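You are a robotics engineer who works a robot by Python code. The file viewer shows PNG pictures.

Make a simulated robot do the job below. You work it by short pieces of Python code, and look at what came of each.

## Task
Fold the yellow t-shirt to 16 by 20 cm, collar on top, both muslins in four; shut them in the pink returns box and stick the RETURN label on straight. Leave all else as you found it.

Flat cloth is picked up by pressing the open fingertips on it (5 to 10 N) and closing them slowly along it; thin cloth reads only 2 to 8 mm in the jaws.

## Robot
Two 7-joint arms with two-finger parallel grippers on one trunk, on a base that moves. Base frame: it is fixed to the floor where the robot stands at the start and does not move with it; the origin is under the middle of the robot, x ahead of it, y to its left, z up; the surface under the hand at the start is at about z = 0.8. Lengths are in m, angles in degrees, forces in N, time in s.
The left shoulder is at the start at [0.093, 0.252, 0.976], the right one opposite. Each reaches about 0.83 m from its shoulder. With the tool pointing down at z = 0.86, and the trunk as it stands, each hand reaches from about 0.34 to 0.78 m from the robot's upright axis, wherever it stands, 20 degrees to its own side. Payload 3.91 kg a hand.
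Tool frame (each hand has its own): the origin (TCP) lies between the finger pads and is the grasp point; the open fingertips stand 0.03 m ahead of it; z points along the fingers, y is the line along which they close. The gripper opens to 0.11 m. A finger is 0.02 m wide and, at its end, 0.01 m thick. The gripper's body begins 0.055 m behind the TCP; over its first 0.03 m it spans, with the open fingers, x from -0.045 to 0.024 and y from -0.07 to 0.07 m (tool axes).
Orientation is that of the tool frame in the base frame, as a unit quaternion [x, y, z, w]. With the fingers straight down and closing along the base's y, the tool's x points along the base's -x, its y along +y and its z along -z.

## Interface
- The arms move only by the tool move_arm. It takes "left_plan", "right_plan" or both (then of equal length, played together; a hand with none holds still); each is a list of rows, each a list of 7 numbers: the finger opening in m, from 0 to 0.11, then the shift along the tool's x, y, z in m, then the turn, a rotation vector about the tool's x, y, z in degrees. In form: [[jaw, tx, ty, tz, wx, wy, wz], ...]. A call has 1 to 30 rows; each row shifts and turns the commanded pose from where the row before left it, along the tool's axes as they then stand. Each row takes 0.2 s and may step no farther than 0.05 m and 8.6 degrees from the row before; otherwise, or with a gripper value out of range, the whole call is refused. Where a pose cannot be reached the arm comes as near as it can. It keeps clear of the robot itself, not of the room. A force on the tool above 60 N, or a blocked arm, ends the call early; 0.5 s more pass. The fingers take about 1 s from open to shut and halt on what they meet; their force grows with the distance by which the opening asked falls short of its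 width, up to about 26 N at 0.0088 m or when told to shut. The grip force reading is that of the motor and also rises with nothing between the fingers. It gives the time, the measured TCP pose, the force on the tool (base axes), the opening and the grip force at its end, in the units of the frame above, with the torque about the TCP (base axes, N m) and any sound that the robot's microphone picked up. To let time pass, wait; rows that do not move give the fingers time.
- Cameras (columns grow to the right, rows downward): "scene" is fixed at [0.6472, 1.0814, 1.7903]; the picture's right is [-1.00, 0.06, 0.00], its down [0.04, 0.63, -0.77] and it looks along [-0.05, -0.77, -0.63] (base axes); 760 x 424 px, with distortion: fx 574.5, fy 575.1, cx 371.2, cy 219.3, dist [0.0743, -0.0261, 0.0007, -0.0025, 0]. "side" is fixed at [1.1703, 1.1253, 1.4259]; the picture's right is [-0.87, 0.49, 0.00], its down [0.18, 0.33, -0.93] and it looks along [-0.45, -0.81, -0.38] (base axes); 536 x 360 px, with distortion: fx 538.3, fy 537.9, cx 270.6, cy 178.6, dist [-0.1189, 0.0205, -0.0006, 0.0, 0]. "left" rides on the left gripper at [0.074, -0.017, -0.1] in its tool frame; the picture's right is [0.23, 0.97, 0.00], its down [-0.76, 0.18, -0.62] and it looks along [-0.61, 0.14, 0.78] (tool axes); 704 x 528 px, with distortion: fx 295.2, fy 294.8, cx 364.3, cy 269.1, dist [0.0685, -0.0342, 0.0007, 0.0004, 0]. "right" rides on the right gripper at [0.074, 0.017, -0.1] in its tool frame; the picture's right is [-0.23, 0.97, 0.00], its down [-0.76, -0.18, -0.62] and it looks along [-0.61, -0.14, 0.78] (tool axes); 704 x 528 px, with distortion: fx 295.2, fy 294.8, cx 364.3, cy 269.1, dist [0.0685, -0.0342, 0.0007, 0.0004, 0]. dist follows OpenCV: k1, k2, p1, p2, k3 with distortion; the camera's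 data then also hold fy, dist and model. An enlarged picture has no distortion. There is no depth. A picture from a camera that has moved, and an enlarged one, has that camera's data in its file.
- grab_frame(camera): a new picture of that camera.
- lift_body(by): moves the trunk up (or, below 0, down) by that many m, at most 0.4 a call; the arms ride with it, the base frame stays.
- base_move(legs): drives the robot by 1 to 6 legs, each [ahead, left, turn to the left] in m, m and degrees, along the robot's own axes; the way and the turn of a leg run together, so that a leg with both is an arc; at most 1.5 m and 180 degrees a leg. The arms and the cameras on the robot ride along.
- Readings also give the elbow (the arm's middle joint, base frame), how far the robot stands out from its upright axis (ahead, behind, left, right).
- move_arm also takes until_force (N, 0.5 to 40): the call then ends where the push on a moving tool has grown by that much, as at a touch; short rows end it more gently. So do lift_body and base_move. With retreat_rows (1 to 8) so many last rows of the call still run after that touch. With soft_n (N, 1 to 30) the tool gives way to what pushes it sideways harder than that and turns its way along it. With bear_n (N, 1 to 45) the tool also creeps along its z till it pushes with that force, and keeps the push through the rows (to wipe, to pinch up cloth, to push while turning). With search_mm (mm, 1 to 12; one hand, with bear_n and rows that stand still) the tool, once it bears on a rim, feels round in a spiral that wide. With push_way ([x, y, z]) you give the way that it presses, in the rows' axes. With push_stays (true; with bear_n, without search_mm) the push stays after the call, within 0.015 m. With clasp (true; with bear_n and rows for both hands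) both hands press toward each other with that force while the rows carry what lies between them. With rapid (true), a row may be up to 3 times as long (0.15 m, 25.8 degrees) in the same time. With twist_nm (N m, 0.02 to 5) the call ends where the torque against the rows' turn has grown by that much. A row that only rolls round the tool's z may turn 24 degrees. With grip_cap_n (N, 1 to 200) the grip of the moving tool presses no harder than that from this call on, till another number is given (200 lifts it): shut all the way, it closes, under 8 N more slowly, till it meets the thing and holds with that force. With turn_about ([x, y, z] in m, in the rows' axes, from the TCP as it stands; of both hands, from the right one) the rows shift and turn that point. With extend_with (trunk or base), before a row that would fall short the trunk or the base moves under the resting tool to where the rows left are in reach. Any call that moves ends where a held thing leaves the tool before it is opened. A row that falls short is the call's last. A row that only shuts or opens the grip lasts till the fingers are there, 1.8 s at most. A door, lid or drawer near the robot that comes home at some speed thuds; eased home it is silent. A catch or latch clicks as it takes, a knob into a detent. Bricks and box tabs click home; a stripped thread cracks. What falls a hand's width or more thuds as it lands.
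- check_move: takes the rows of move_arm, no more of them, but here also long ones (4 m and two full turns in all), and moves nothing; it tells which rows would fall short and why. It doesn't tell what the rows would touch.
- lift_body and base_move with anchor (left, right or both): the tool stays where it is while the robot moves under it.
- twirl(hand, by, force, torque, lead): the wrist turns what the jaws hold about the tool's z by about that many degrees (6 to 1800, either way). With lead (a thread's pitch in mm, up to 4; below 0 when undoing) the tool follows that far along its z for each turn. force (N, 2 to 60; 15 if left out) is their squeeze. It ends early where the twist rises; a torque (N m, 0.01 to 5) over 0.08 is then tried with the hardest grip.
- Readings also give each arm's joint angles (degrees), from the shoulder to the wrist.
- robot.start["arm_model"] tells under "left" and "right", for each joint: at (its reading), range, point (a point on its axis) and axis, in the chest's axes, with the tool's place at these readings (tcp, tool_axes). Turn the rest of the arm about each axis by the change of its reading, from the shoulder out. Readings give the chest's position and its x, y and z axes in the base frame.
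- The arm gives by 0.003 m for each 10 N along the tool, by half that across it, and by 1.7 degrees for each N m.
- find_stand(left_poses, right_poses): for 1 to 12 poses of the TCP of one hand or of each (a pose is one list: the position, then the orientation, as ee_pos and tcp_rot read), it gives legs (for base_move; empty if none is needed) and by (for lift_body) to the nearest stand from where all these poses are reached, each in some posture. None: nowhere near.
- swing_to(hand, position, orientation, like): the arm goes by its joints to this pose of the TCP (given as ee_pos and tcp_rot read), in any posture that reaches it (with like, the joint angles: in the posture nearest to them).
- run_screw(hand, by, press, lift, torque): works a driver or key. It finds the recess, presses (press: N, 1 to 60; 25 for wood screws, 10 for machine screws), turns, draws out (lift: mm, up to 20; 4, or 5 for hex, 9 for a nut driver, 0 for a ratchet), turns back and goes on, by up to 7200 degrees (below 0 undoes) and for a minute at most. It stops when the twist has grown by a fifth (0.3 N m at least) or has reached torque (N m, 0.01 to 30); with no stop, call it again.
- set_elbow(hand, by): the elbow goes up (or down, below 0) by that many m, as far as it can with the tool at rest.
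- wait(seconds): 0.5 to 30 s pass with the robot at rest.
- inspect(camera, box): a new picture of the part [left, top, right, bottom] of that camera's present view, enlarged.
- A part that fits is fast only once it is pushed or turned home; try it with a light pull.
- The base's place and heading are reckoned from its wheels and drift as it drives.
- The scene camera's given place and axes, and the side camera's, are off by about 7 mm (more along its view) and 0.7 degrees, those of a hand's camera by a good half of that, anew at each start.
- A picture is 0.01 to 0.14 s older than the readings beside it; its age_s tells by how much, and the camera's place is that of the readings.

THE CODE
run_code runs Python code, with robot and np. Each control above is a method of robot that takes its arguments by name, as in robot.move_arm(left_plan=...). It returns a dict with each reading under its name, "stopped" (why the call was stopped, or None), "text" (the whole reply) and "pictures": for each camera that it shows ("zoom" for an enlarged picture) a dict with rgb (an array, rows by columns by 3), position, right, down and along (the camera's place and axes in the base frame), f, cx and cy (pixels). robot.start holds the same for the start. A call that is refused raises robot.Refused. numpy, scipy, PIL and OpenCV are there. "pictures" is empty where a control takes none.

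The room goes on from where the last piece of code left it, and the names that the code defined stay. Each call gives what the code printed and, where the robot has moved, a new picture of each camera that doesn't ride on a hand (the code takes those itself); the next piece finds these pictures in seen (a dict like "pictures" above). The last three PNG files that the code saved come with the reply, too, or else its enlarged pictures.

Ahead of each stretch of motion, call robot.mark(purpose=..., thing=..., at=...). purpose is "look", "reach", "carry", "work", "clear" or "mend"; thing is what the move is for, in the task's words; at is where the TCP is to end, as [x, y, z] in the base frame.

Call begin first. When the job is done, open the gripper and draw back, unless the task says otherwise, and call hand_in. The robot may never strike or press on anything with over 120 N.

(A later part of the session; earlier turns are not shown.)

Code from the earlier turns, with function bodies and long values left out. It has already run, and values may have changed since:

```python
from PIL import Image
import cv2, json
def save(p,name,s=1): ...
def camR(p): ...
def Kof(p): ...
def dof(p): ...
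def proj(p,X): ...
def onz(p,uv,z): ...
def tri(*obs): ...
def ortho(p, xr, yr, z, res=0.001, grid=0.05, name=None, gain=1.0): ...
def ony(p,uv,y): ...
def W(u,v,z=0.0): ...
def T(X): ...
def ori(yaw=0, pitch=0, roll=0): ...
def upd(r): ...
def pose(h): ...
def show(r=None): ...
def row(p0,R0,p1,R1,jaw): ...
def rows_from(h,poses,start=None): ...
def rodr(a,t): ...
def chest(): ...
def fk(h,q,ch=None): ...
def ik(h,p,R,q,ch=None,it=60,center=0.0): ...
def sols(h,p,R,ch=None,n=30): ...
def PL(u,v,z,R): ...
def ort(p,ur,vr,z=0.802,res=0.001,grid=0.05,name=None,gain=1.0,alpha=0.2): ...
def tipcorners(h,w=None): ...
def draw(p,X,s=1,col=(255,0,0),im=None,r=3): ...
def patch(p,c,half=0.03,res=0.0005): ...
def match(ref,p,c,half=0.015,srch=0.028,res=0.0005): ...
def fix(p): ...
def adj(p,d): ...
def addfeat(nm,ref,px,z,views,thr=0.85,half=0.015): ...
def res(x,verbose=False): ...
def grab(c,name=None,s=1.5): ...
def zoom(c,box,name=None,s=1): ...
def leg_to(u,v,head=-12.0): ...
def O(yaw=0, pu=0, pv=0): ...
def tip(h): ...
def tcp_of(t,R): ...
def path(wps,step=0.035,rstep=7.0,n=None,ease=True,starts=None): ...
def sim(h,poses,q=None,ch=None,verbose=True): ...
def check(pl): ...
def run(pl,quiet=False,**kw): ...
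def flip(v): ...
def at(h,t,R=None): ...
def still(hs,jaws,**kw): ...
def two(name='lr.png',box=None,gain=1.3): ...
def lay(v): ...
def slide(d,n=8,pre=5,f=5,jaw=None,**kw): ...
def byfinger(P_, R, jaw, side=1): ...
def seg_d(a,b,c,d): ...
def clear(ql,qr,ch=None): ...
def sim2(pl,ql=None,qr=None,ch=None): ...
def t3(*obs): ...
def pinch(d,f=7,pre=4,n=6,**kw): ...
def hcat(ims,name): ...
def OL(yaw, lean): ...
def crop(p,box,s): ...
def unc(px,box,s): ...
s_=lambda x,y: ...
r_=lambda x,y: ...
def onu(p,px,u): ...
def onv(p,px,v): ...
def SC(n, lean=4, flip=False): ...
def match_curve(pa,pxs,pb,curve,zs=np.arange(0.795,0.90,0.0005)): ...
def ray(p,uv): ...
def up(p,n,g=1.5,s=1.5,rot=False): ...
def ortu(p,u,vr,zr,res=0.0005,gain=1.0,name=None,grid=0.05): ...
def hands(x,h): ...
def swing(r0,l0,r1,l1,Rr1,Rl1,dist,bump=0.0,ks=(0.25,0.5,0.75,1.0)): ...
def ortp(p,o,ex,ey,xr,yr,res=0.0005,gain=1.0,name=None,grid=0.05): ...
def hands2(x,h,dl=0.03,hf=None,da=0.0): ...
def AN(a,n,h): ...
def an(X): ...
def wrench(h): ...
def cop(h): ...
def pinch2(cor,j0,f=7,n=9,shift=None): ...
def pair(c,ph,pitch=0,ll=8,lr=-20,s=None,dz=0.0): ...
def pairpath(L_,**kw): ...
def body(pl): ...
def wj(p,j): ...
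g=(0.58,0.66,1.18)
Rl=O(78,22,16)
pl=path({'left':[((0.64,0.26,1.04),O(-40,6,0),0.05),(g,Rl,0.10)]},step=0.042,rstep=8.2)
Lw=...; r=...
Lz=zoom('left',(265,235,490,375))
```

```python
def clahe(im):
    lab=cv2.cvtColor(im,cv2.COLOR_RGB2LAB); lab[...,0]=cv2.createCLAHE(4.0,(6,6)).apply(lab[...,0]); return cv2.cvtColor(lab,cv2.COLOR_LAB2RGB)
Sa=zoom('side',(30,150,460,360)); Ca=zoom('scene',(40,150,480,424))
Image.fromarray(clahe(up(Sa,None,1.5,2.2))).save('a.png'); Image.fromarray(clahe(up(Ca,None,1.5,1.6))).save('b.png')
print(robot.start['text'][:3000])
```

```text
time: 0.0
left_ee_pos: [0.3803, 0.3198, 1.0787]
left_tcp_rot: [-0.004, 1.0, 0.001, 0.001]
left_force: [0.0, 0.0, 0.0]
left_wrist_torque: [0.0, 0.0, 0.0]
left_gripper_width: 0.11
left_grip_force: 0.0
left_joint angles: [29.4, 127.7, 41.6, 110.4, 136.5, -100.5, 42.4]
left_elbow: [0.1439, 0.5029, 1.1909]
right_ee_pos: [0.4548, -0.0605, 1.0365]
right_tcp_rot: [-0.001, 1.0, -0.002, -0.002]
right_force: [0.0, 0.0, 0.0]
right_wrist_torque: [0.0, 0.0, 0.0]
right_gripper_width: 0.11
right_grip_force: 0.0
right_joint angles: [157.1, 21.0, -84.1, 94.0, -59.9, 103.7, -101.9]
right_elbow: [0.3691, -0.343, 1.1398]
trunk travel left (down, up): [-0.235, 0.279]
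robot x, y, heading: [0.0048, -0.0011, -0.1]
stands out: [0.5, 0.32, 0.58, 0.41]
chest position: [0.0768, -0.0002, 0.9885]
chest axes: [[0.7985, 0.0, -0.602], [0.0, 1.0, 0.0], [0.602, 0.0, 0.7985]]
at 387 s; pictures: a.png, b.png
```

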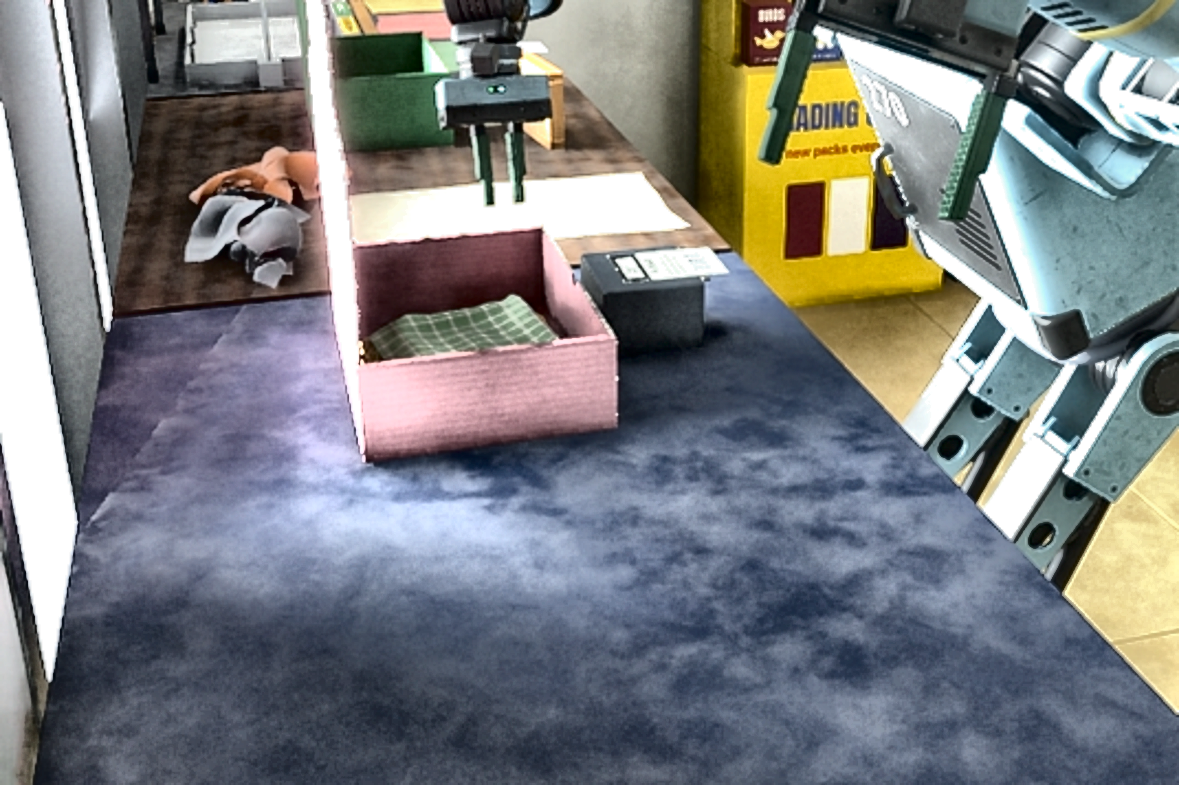

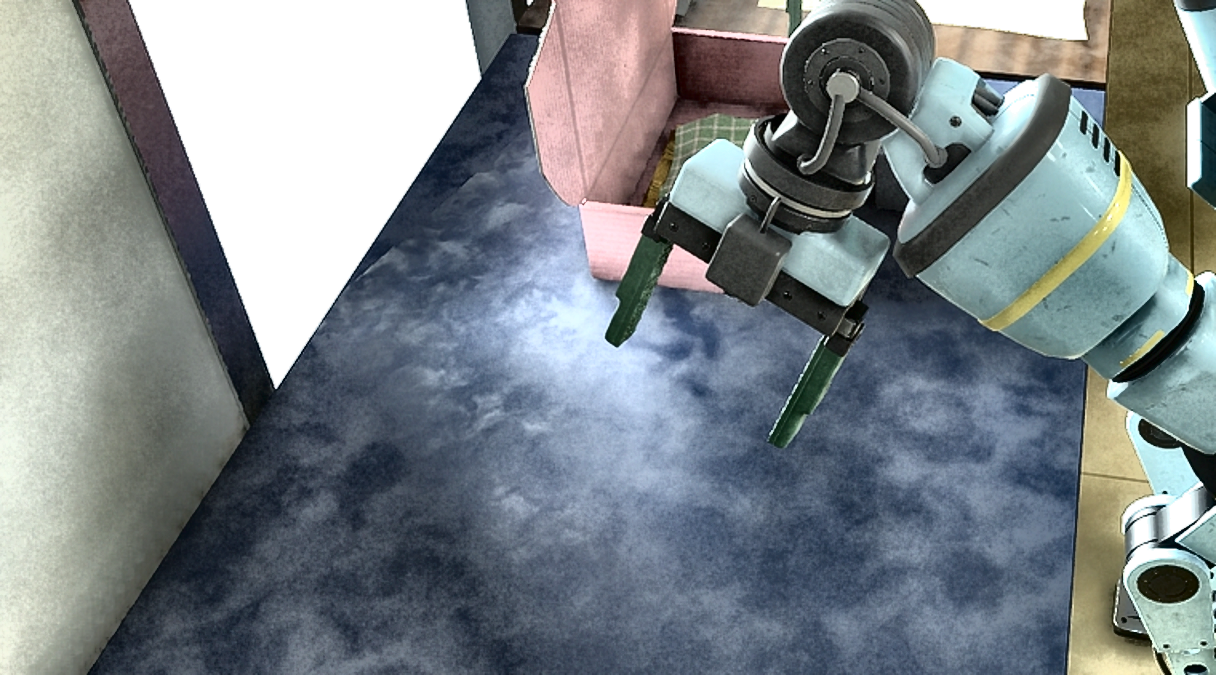

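```python
gr=(0.50,-0.40,1.02); Rr=O(-15,12,-4); gl=(0.20,0.66,0.80); Rl=OL(-38,48)
print(T(Rl.apply([-0.61,0.14,0.78])).round(2))
pl=path({'right':[((0.60,-0.15,1.02),O(-70,4,10),0.05),((0.54,-0.30,1.03),O(-40,8,2),0.07),(gr,Rr,0.09)],'left':[((0.36,0.70,1.08),O(45,15,8),0.10),((0.22,0.69,0.94),O(0,25,-10),0.10),(gl,Rl,0.10)]},step=0.04,rstep=8); print(len(pl['left'])); A_,B_=sim2(pl); r=check(pl)
```

```text
[ 0.86 -0.5  -0.07]
19
left maxerr 0.0371 at 13 min margin 0 at 10 qmin [ 101.   88. -121.   83.   77. -109. -113.] qmax [142. 147. -54. 115. 132. -69.  79.] elbow zmin 1.08
right maxerr 0.0000 at 0 min margin 14 at 18 qmin [ 107.   36.  -96.   98.  -89.   70. -131.] qmax [125.  96. -66. 130. -76.  98. -32.] elbow zmin 1.16
clear min 0.394 at 0 of 19
left hand would fall short: row 12, 13, 14, 15, 16, 17, 18, 19 (row 12: joint 2, 6 at its end (1 is at the shoulder); short by 0.006 m and 1.0 degrees; another posture of the arm reaches the last pose; with extend_with the robot looks for a place from which the rows are in reach)
at 387 s; pictures: scene, side
```

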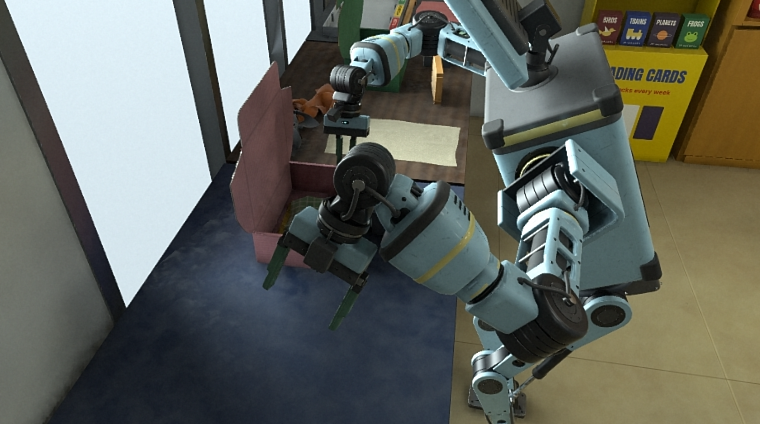

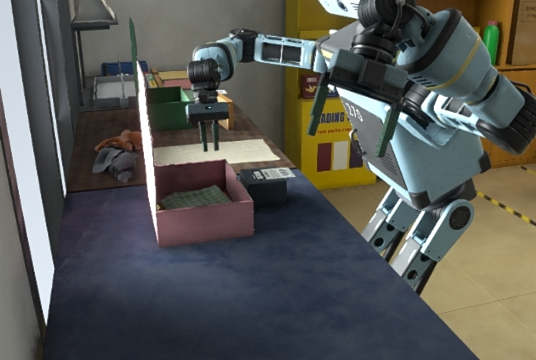

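```python
gl=(0.50,0.45,1.08); Rl=O(10,10,4)
pl=path({'right':[((0.60,-0.15,1.02),O(-70,4,10),0.05),((0.55,-0.30,1.02),O(-40,8,2),0.07),((0.52,-0.40,1.0),Rr,0.09)],'left':[((0.56,0.60,1.15),O(58,18,12),0.08),((0.53,0.52,1.11),O(34,14,8),0.06),(gl,Rl,0.05)]},step=0.04,rstep=8); print(len(pl['left'])); sim2(pl); r=check(pl)
if 'every row' in r['text']:
    robot.mark(purpose='look',thing='second muslin',at=at('right',(0.52,-0.40,1.0),Rr))
    r=run(pl); Rw=grab('right'); Image.fromarray(up(Rw,None,1.1,1.8)[::-1,::-1]).save('a.png')
```

```text
13
left maxerr 0.0000 at 3 min margin 4 at 4 qmin [ 118.   85.  -79.   97.   77. -111.   56.] qmax [ 142.   87.  -62.  130.  100. -108.   81.] elbow zmin 1.17
right maxerr 0.0000 at 2 min margin 16 at 12 qmin [ 110.   37.  -96.   99.  -93.   70. -131.] qmax [126.  93. -73. 128. -76.  96. -32.] elbow zmin 1.16
clear min 0.394 at 0 of 13
every row is in reach
>> ["left joints allow a turn about the tool's z of: [220.0, -110.0]", "right joints allow a turn about the tool's z of: [300.0, -40.0]"]
t 390.4 stopped None base [0.1469, 0.0195, -12.3]
  left tcp(uvz) [0.4956 0.4475 1.1091] tip [0.5007 0.4499 1.0796] zax [ 0.17  0.08 -0.98] yax [-0.18  0.98  0.05] F [ 0.3 -0.   0.7] jaw 0.051 0.1 q [144, 85, -90, 130, 100, -106, 56]
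  right tcp(uvz) [ 0.5132 -0.3975  1.0302] tip [ 0.5195 -0.3997  1.001 ] zax [ 0.21 -0.07 -0.97] yax [ 0.26  0.97 -0.02] F [ 0.3 -0.1  0.2] jaw 0.0907 0.0 q [135, 93, -97, 128, -93, 93, -131]
at 390 s; pictures: scene, side, a.png
```

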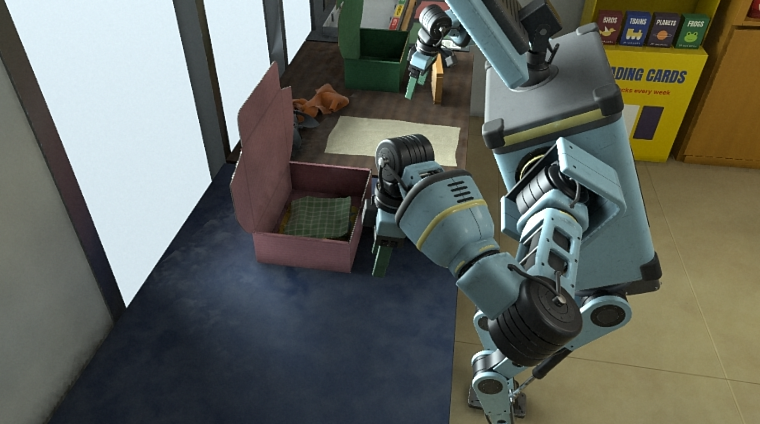

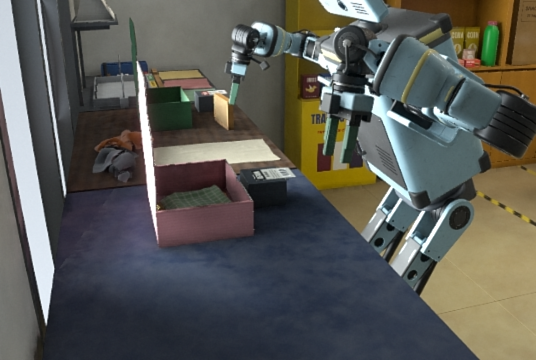

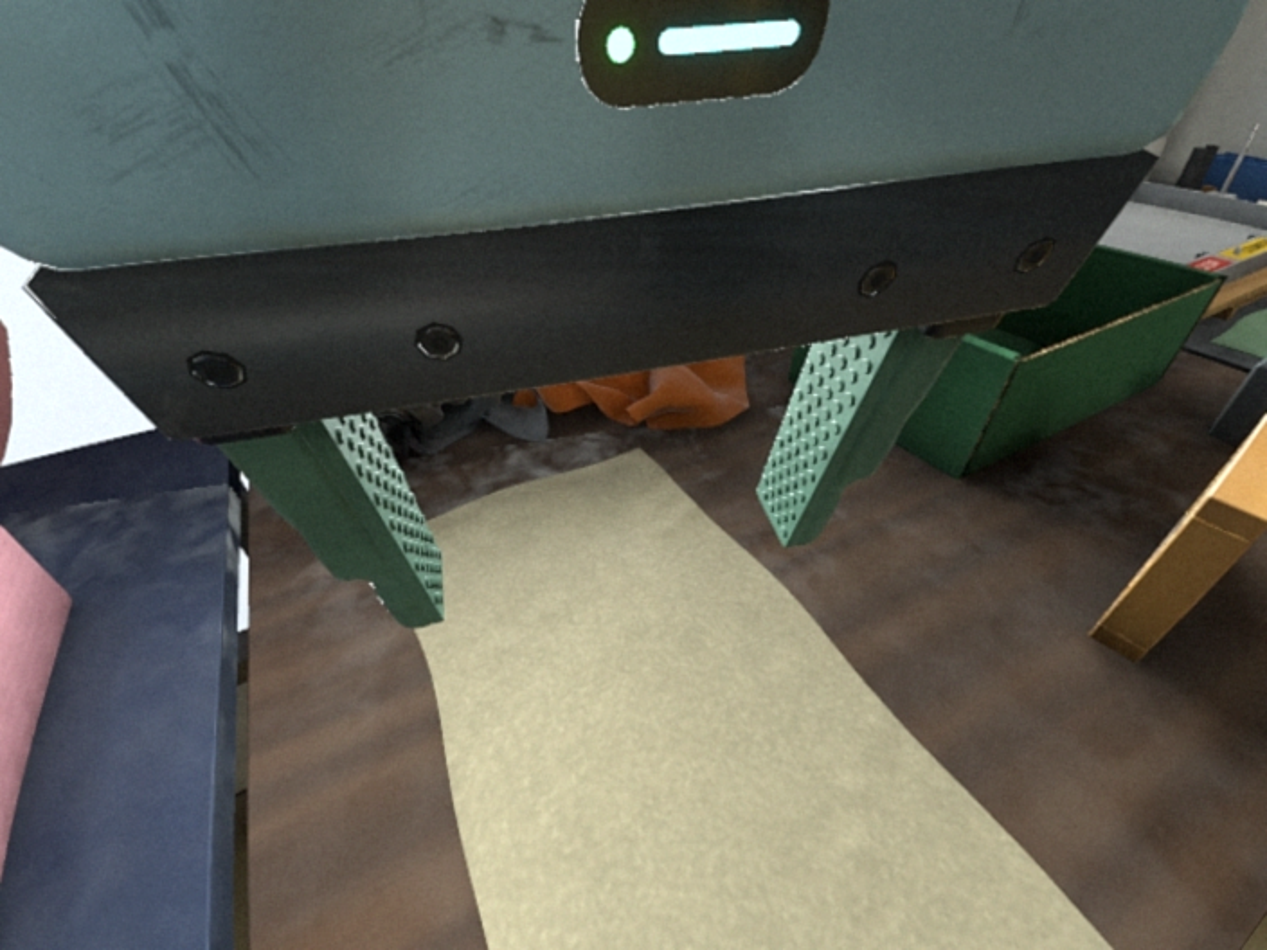

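```python
Rz=zoom('right',(60,0,180,90)); Image.fromarray(up(Rz,None,1.1,1.5)[::-1,::-1]).save('a.png')
Rz2=zoom('right',(270,260,510,340)); Image.fromarray(up(Rz2,None,1.8,1.8)[::-1,::-1]).save('b.png')
Rz3=zoom('right',(400,0,520,90)); Image.fromarray(up(Rz3,None,1.1,1.5)[::-1,::-1]).save('c.png')
```

```text
at 390 s; pictures: a.png, b.png, c.png
```

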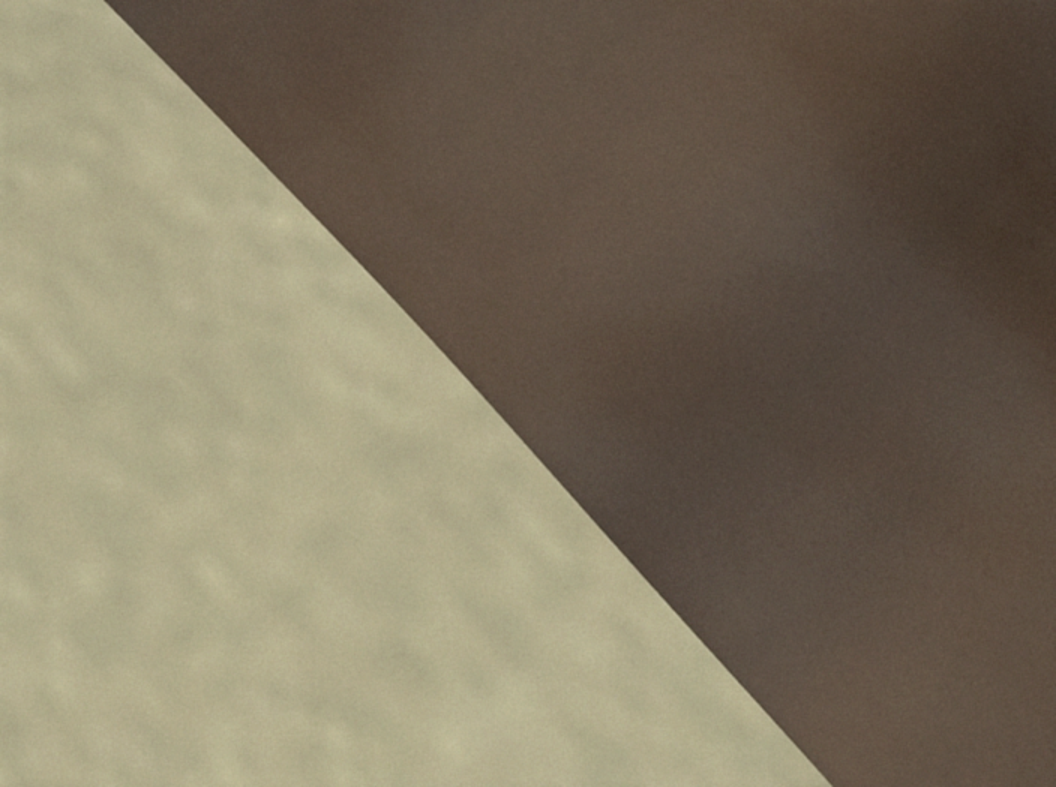

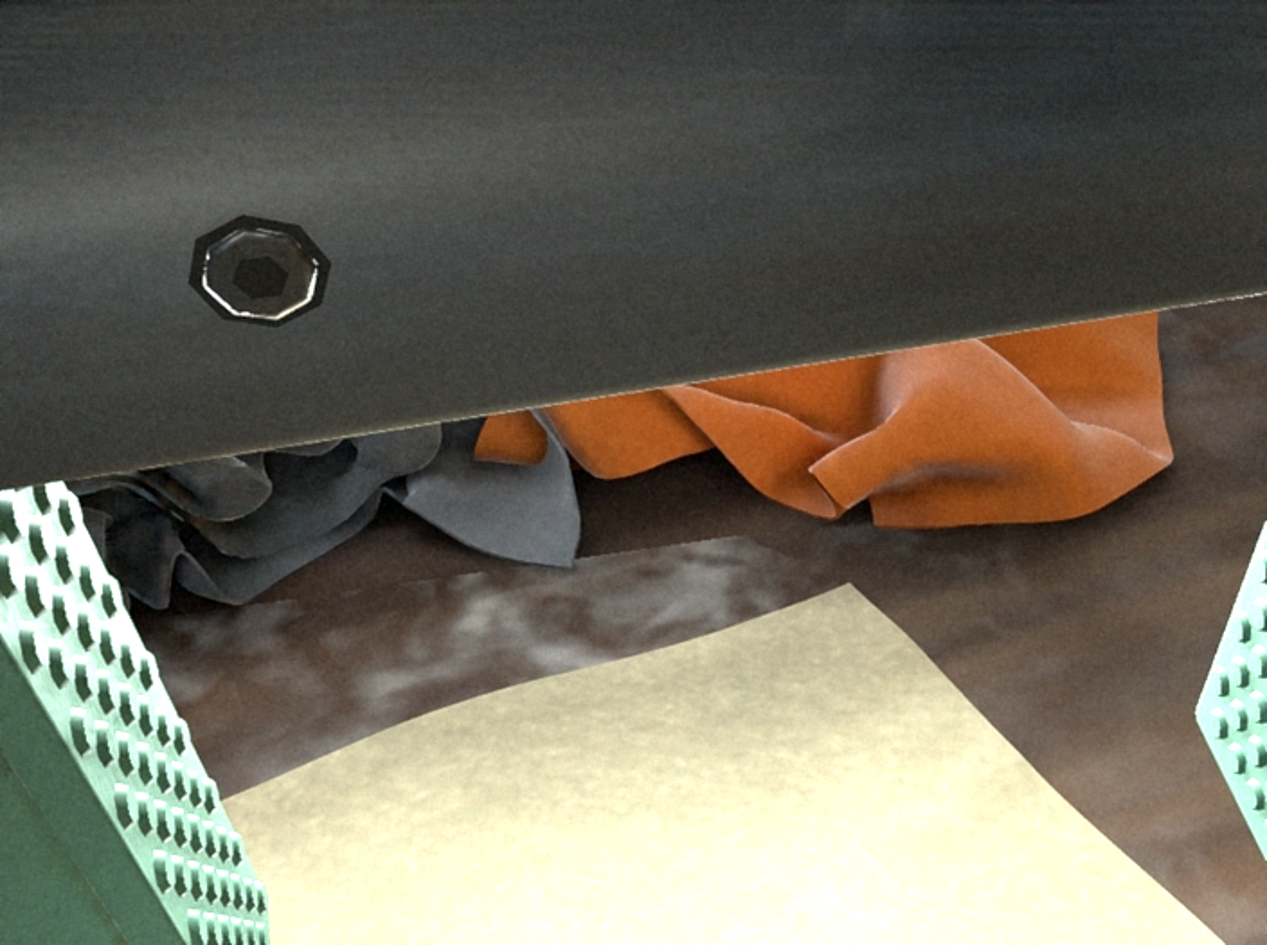

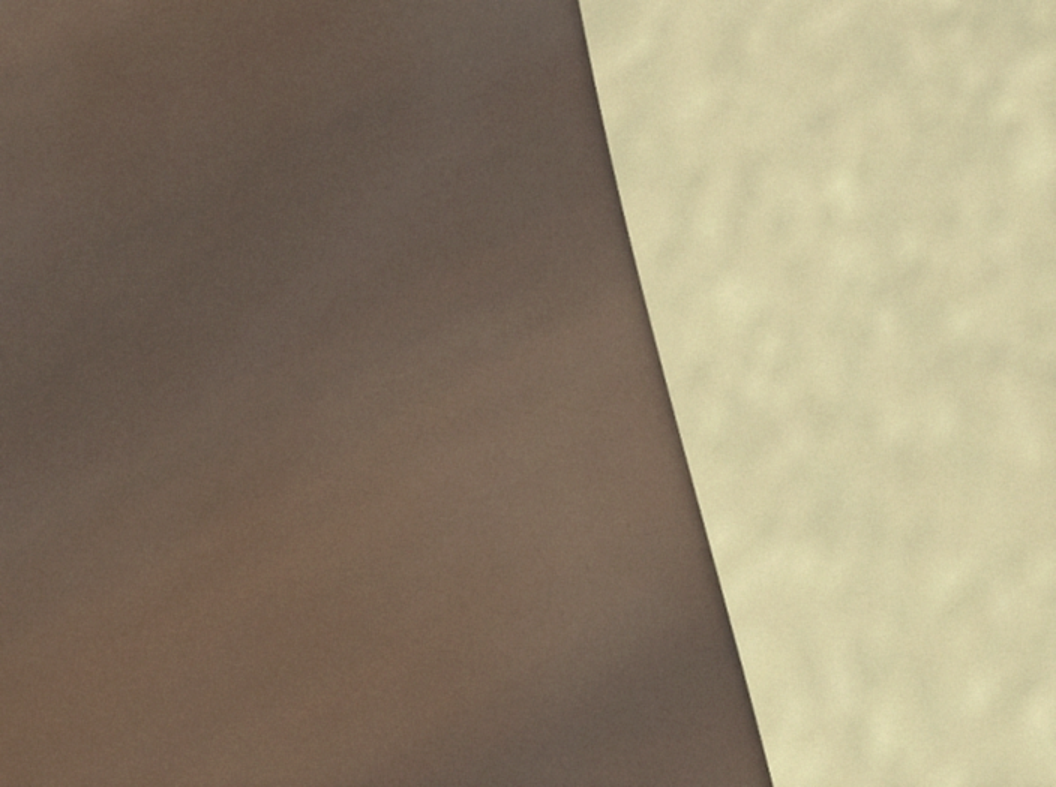

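```python
for gl,Rl in [((0.245,0.62,0.64),OL(-32,10)),((0.25,0.55,0.62),OL(-30,8))]:
    pl=path({'left':[((0.33,0.56,0.98),O(-10,6,0),0.05),((0.25,gl[1],0.85),O(-25,4,-2),0.06),(gl,Rl,0.08)]},step=0.04,rstep=8); print(len(pl['left'])); sim('left',pl['left']); r=check(pl); body(pl)
```

```text
17
left maxerr 0.0001 at 15 min margin 4 at 4 qmin [  64.   89. -136.  102.   87. -107.  -51.] qmax [135. 142. -63. 140. 103.  -2.  53.] elbow zmin 1.16
every row is in reach
[('left', 'umax 0.526 zmin 0.720')]
17
left maxerr 0.0000 at 16 min margin 1 at 8 qmin [  63.   89. -131.  111.   -7. -107.  -24.] qmax [135. 144. -63. 143. 102. -15.  66.] elbow zmin 1.14
every row is in reach
[('left', 'umax 0.526 zmin 0.701')]
at 390 s; pictures: scene, side
```

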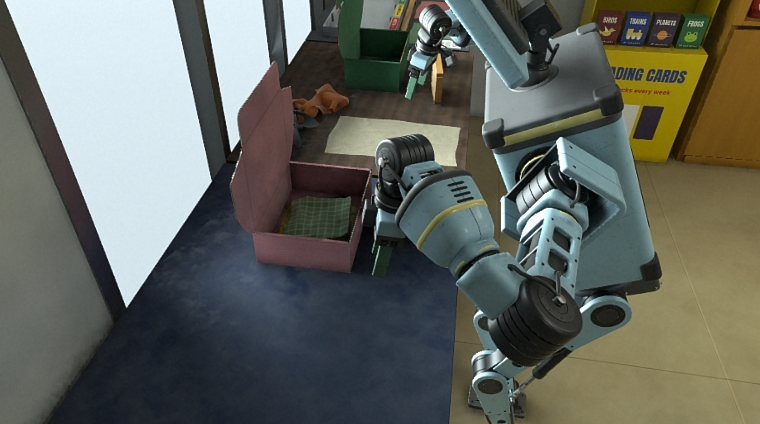

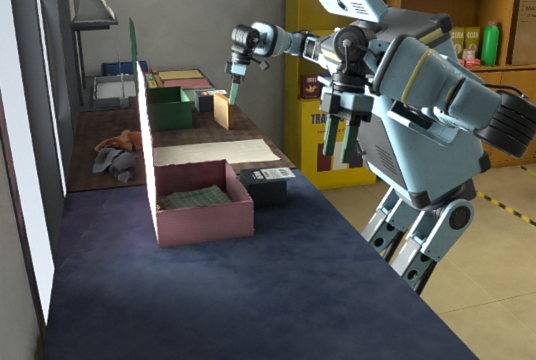

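```python
gl=(0.225,0.60,0.82); Rl=OL(-28,2)
pl=path({'left':[((0.32,0.56,0.97),O(-10,4,0),0.06),(gl,Rl,0.08)]},step=0.04,rstep=8); print(len(pl['left'])); sim('left',pl['left']); r=check(pl)
if 'every row' in r['text']:
    robot.mark(purpose='look',thing='second muslin',at=at('left',gl,Rl))
    r=run(pl); Lw=grab('left'); Image.fromarray(up(Lw,None,1.4,1.8)[::-1,::-1]).save('a.png')
```

```text
13
left maxerr 0.0000 at 10 min margin 4 at 5 qmin [  77.   88. -107.  131.   84. -107.  -34.] qmax [135. 142. -63. 140. 103. -38.  53.] elbow zmin 1.16
every row is in reach
>> ["left joints allow a turn about the tool's z of: [130.0, -210.0]"]
t 393.6 stopped None base [0.1469, 0.0195, -12.3]
  left tcp(uvz) [0.2244 0.6007 0.8484] tip [0.2255 0.6001 0.8184] zax [ 0.04 -0.02 -1.  ] yax [ 0.47  0.88 -0.  ] F [-0.1 -0.2  0.8] jaw 0.0809 0.0 q [107, 143, -113, 130, 78, -63, -40]
  right tcp(uvz) [ 0.5131 -0.3976  1.0303] tip [ 0.5194 -0.3998  1.0011] zax [ 0.21 -0.07 -0.97] yax [ 0.26  0.97 -0.02] F [ 0.1 -0.1  0.2] jaw 0.0907 0.0 q [135, 93, -97, 128, -93, 93, -131]
at 394 s; pictures: scene, side, a.png
```

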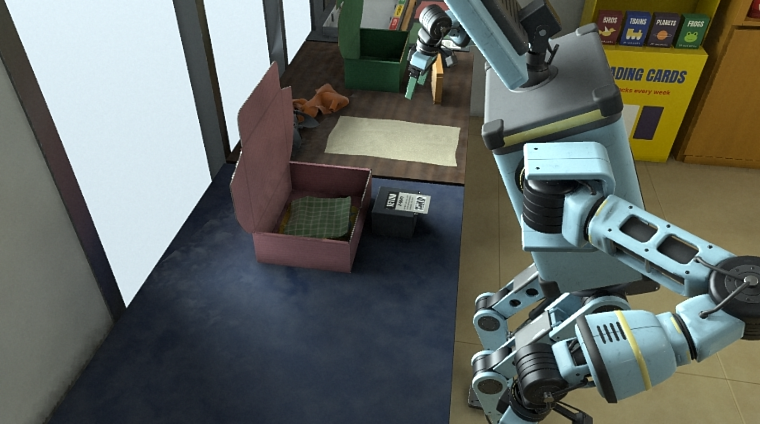

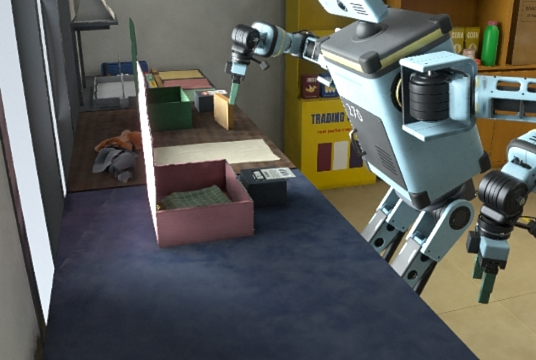

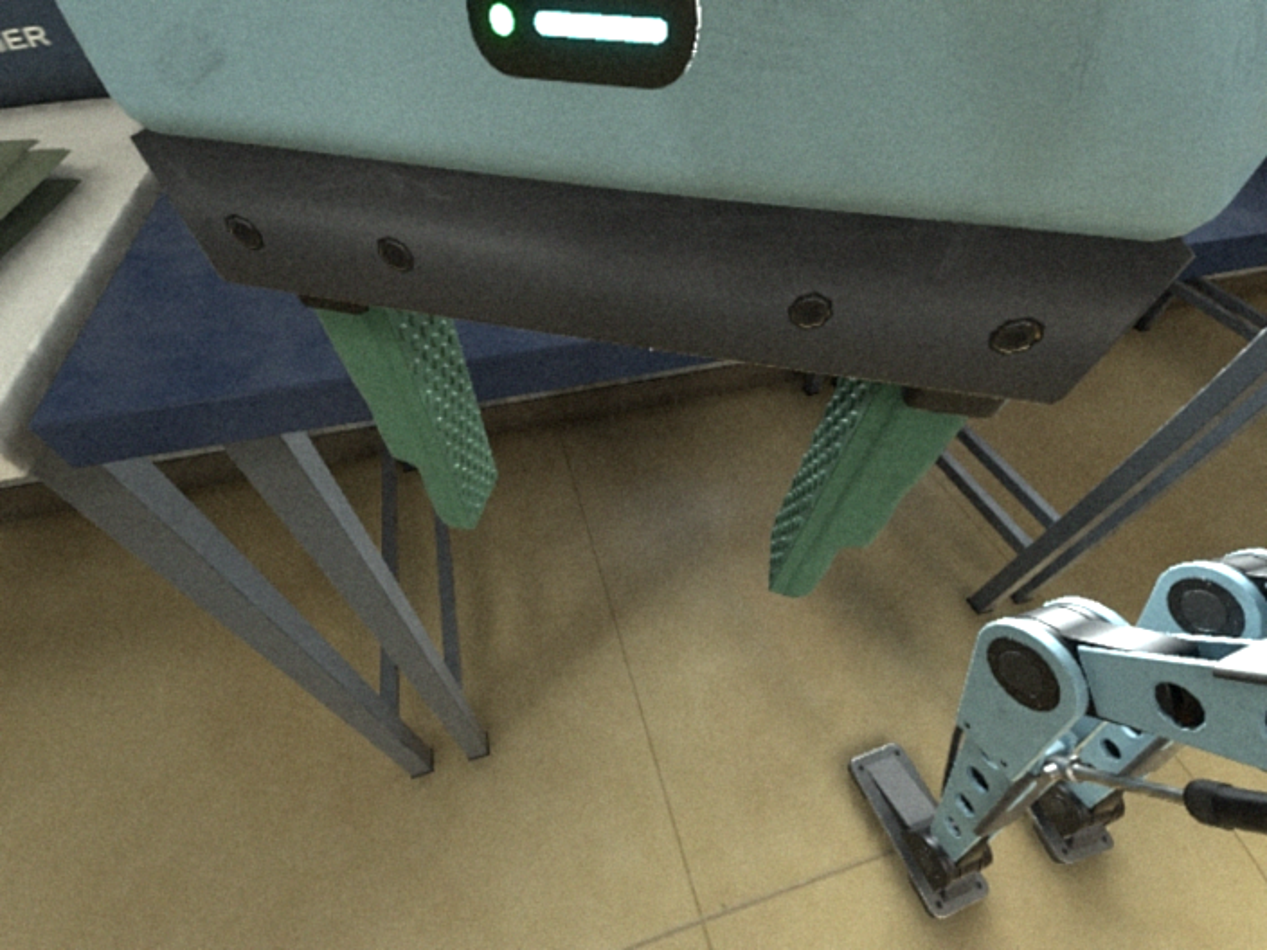

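```python
for gl,Rl in [((0.26,0.74,0.95),OL(135,18)),((0.28,0.76,0.95),OL(140,22)),((0.24,0.76,0.90),OL(150,22)),((0.30,0.72,1.0),OL(150,12))]:
    print(T(Rl.apply([-0.61,0.14,0.78])).round(2))
    pl=path({'left':[((0.25,0.68,0.90),O(50,0,5),0.08),(gl,Rl,0.10)]},step=0.04,rstep=8.2); print(len(pl['left'])); sim('left',pl['left']); r=check(pl)
```

```text
[-0.68  0.48 -0.55]
22
left maxerr 0.0000 at 4 min margin 7 at 0 qmin [  70.  132. -111.  113.   81.  -70.  -35.] qmax [ 97. 140. -77. 130. 100. -42. 122.] elbow zmin 1.22
every row is in reach
[-0.75  0.44 -0.49]
23
left maxerr 0.0000 at 22 min margin 7 at 0 qmin [  66.  127. -111.  107.   81.  -74.  -35.] qmax [ 97. 140. -71. 130. 100. -41. 128.] elbow zmin 1.22
every row is in reach
[-0.81  0.31 -0.49]
24
left maxerr 0.0000 at 6 min margin 7 at 0 qmin [  63.  126. -110.  106.   81.  -64.  -35.] qmax [ 97. 140. -80. 130.  99. -44. 136.] elbow zmin 1.22
every row is in reach
[-0.73  0.26 -0.64]
24
left maxerr 0.0000 at 15 min margin 7 at 0 qmin [  69.  131. -111.  109.   81.  -80.  -35.] qmax [ 97. 140. -65. 130. 104. -41. 133.] elbow zmin 1.22
every row is in reach
at 394 s; pictures: scene, side
```

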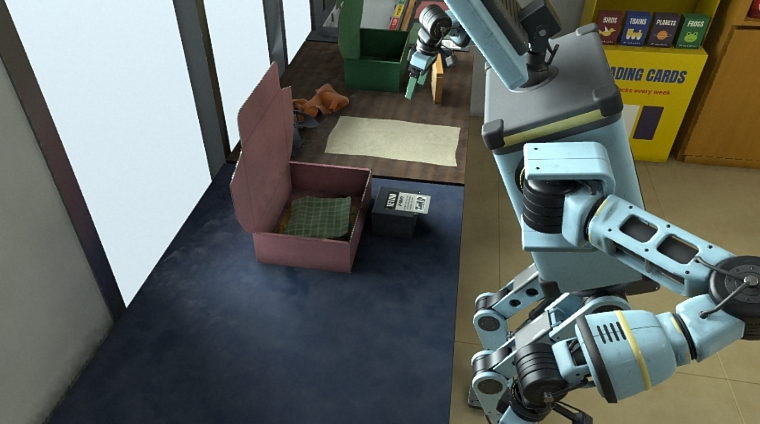

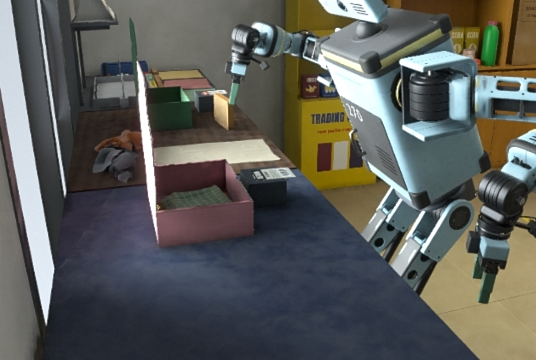

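```python
g1=(0.26,0.88,1.02); R1=OL(80,42); g2=(0.12,0.86,1.02); R2=OL(140,44)
print(T(R1.apply([-0.61,0.14,0.78])).round(2),T(R2.apply([-0.61,0.14,0.78])).round(2))
pl=path({'left':[((0.25,0.70,0.90),O(25,5,8),0.09),(g1,R1,0.11)]},step=0.04,rstep=8.2); print(len(pl['left'])); Q=sim('left',pl['left']); r=check(pl)
pl2=path({'left':[(g2,R2,0.11)]},step=0.04,rstep=8.2,starts={'left':(g1,R1,0.11)}); print(len(pl2['left'])); sim('left',pl2['left'],Q[-1]);
```

```text
[ 0.03  0.98 -0.17] [-0.84  0.52 -0.14]
16
left maxerr 0.0000 at 15 min margin 4 at 10 qmin [  74.  139. -111.  106.   68.  -54.  -35.] qmax [ 97. 143. -83. 130.  97. -37.  68.] elbow zmin 1.22
every row is in reach
9
left maxerr 0.0000 at 0 min margin 8 at 1 qmin [ 79. 135. -83.  99.  61. -82.  71.] qmax [ 88. 139. -83. 108.  69. -51. 113.] elbow zmin 1.26
at 394 s; pictures: scene, side
```

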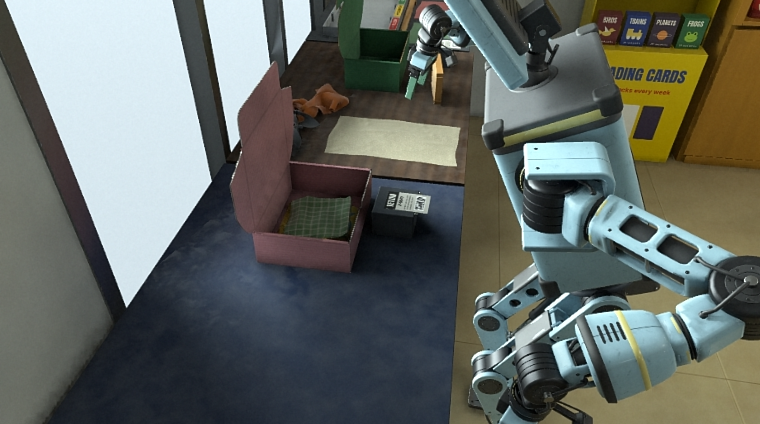

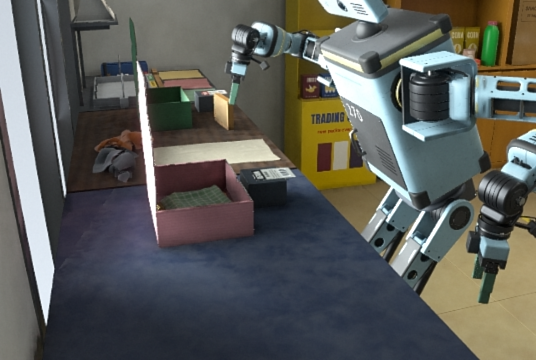

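```python
robot.mark(purpose='look',thing='second muslin',at=at('left',g2,R2))
r=run(pl); Lw1=grab('left'); Image.fromarray(up(Lw1,None,1.2,1.8)[::-1,::-1]).save('a.png')
Lz1=zoom('left',(150,200,480,350)); Image.fromarray(up(Lz1,None,1.2,1.8)[::-1,::-1]).save('b.png')
pl2=path({'left':[(g2,R2,0.11)]},step=0.04,rstep=8.2); r=check(pl2)
if 'every row' in r['text']:
    r=run(pl2); Lw2=grab('left'); Image.fromarray(up(Lw2,None,1.2,1.8)[::-1,::-1]).save('c.png')
```

```text
>> ["left joints allow a turn about the tool's z of: [360.0, -140.0]"]
t 397.3 stopped None base [0.1469, 0.0195, -12.3]
  left tcp(uvz) [0.258  0.8601 1.0439] tip [0.2614 0.8799 1.0216] zax [ 0.11  0.66 -0.74] yax [-0.98  0.17  0.01] F [ 1.  -0.2  1.4] jaw 0.1084 0.2 q [104, 137, -83, 106, 62, -62, 60]
  right tcp(uvz) [ 0.5132 -0.3975  1.0304] tip [ 0.5195 -0.3997  1.0012] zax [ 0.21 -0.07 -0.97] yax [ 0.26  0.97 -0.02] F [ 0.1 -0.3  0.4] jaw 0.0907 0.0 q [136, 93, -97, 128, -93, 93, -131]
every row is in reach
>> ["left joints allow a turn about the tool's z of: [290.0, -80.0]"]
t 399.6 stopped None base [0.1469, 0.0195, -12.3]
  left tcp(uvz) [0.1358 0.8453 1.0404] tip [0.1199 0.8588 1.0189] zax [-0.53  0.45 -0.72] yax [-0.64 -0.76 -0.  ] F [ 0.4 -0.4  0.4] jaw 0.1084 0.0 q [100, 134, -85, 100, 57, -96, 106]
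  right tcp(uvz) [ 0.513  -0.3976  1.0303] tip [ 0.5193 -0.3998  1.0011] zax [ 0.21 -0.07 -0.97] yax [ 0.26  0.97 -0.02] F [-0.  -0.4  0.3] jaw 0.0907 0.1 q [135, 93, -97, 128, -93, 93, -131]
at 400 s; pictures: scene, side, a.png, b.png, c.png
```

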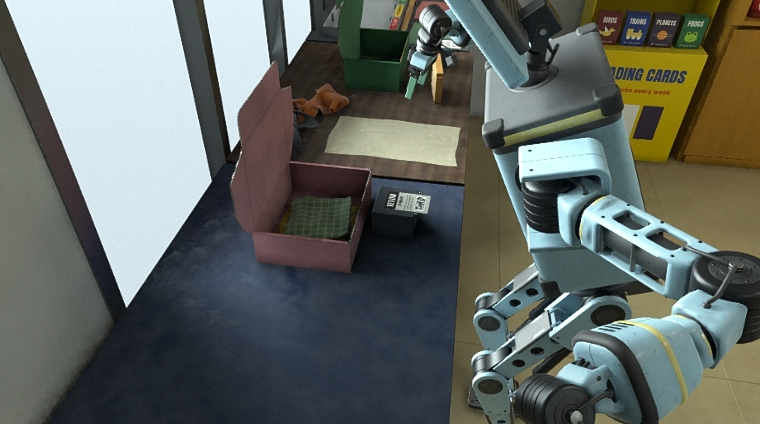

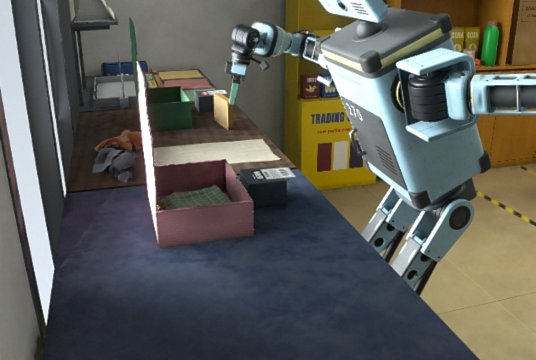

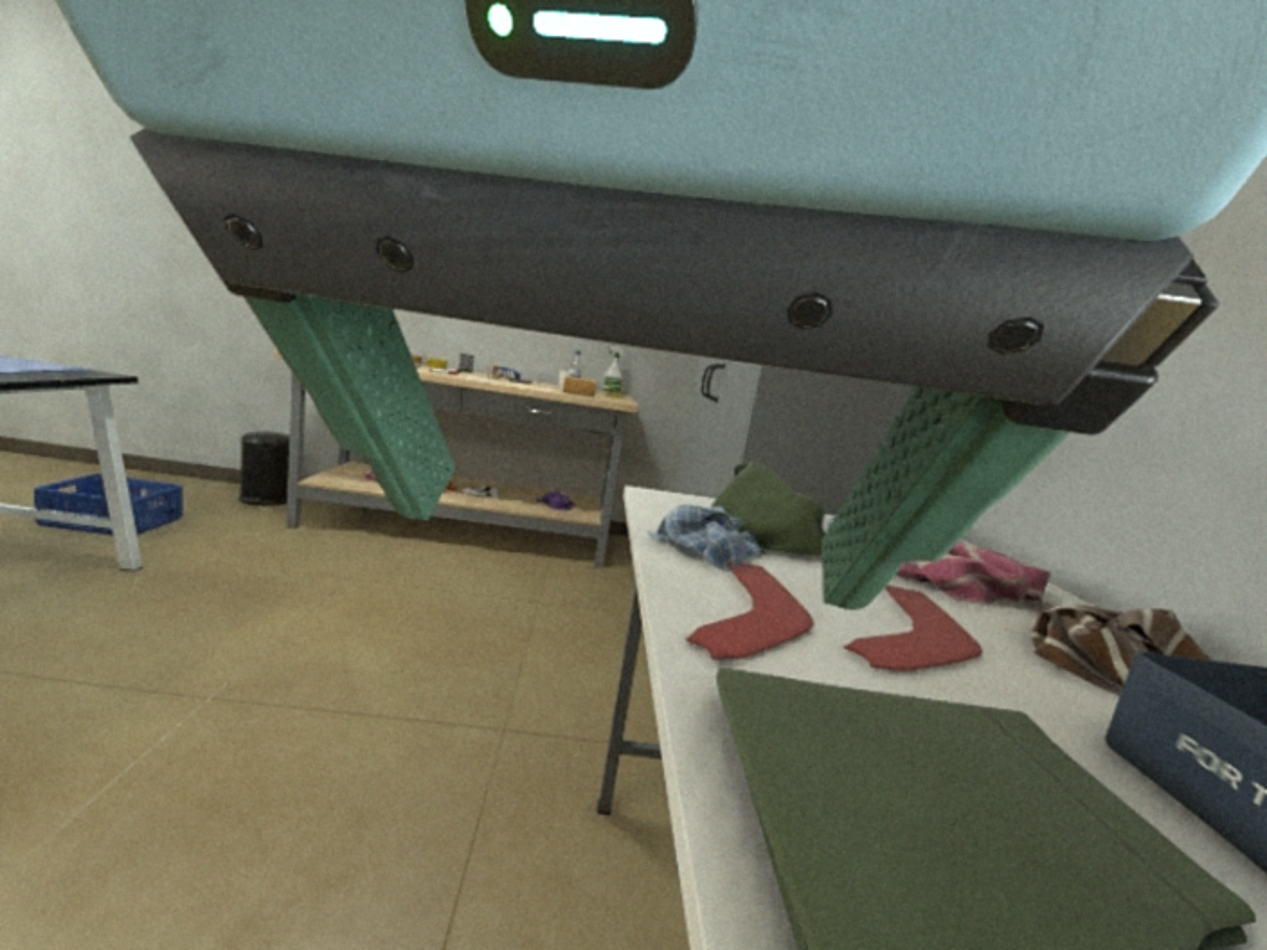

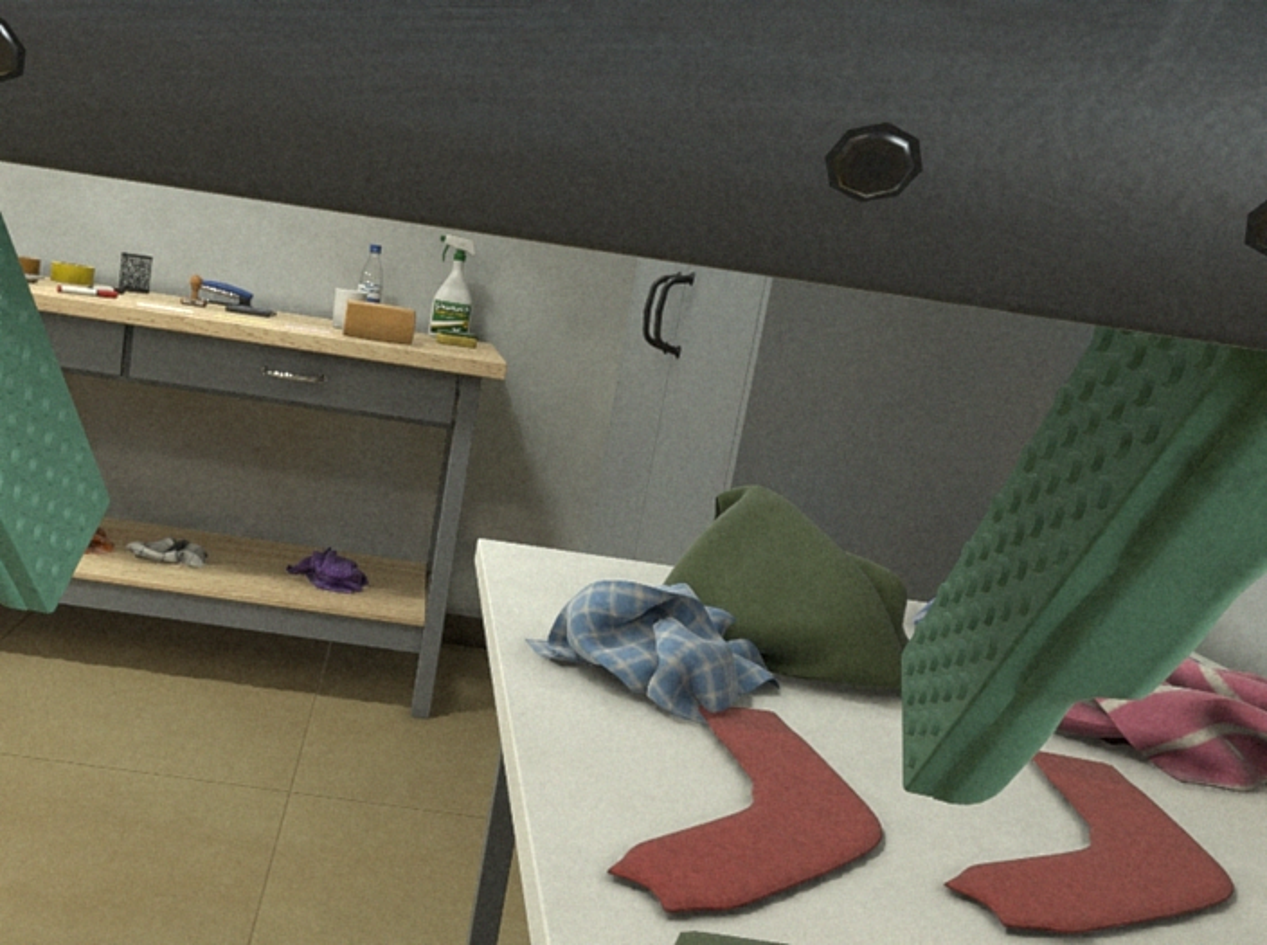

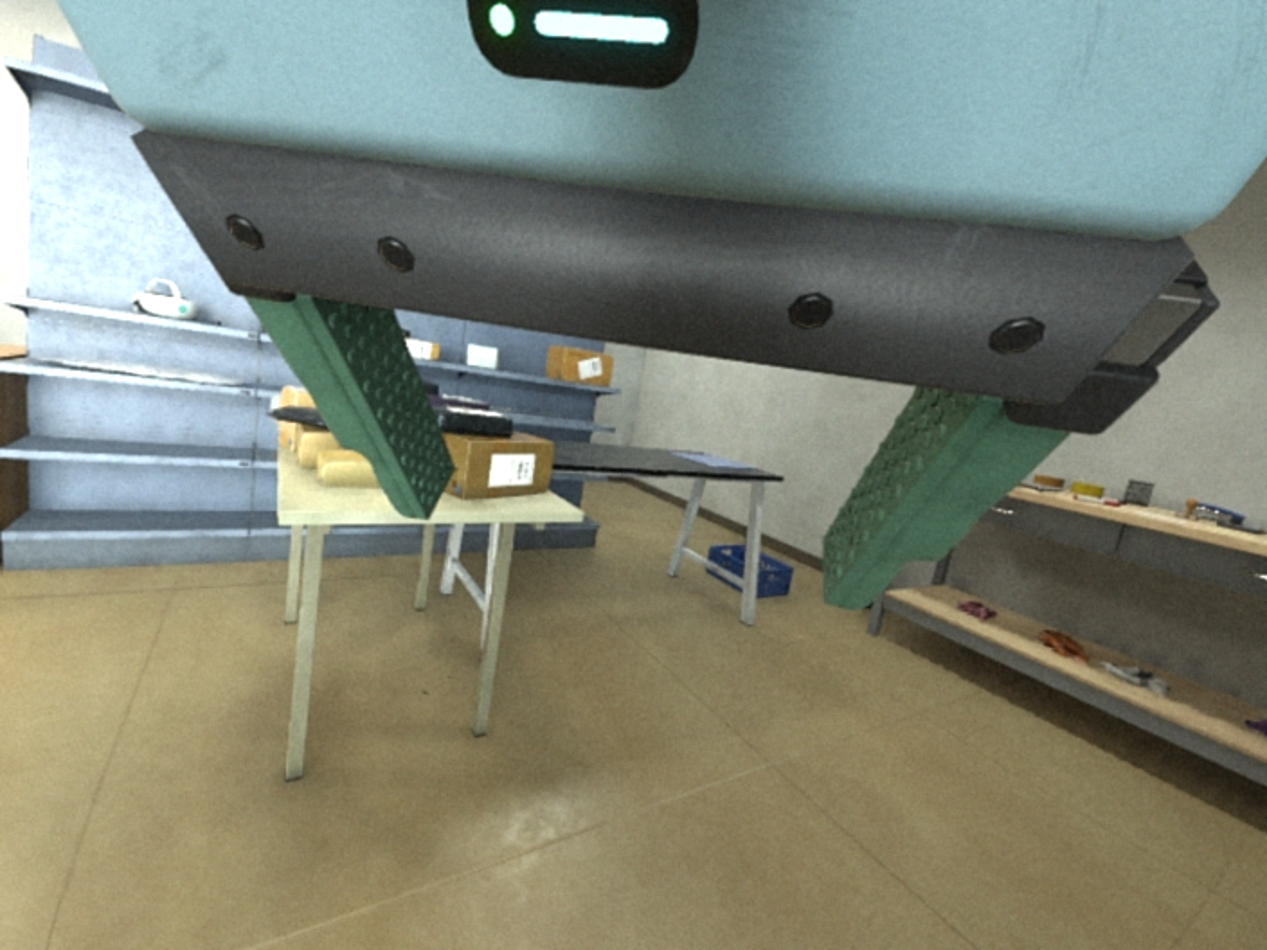

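```python
C0=zoom('scene',(320,110,470,175)); S0=zoom('side',(150,135,290,175))
print([T(onz(Rw,((1267-x)/1.8,(950-y)/1.8),0.80)).round(3) for x,y in [(420,635),(440,730),(460,840)]])
gr=(0.58,-0.338,0.815); Rr=O(-15,0,0); gl=(0.42,0.66,1.03); Rl=O(20,8,6)
pl=path({'right':[((0.545,-0.38,0.95),O(-15,8,-3),0.04),((0.575,-0.342,0.86),O(-15,2,0),0.0),(gr,Rr,0.0)],'left':[((0.24,0.84,1.03),OL(100,32),0.09),((0.35,0.76,1.03),O(60,10,16),0.07),(gl,Rl,0.05)]},step=0.035,rstep=8); print(len(pl['left'])); sim2(pl); r=check(pl)
```

```text
[array([ 0.684, -0.331,  0.8  ]), array([ 0.614, -0.328,  0.8  ]), array([ 0.555, -0.325,  0.8  ])]
18
left maxerr 0.0000 at 6 min margin 11 at 4 qmin [ 85. 121. -84. 101.  61. -91.  19.] qmax [ 95. 136. -57. 115. 100. -74. 106.] elbow zmin 1.23
right maxerr 0.0000 at 10 min margin 16 at 0 qmin [  94.   70.  -89.  109. -102.   78. -130.] qmax [ 126.   92.  -78.  128.  -93.   92. -125.] elbow zmin 1.11
clear min 0.394 at 0 of 18
every row is in reach
at 400 s; pictures: scene, side, 658_zoom.png, 659_zoom.png
```

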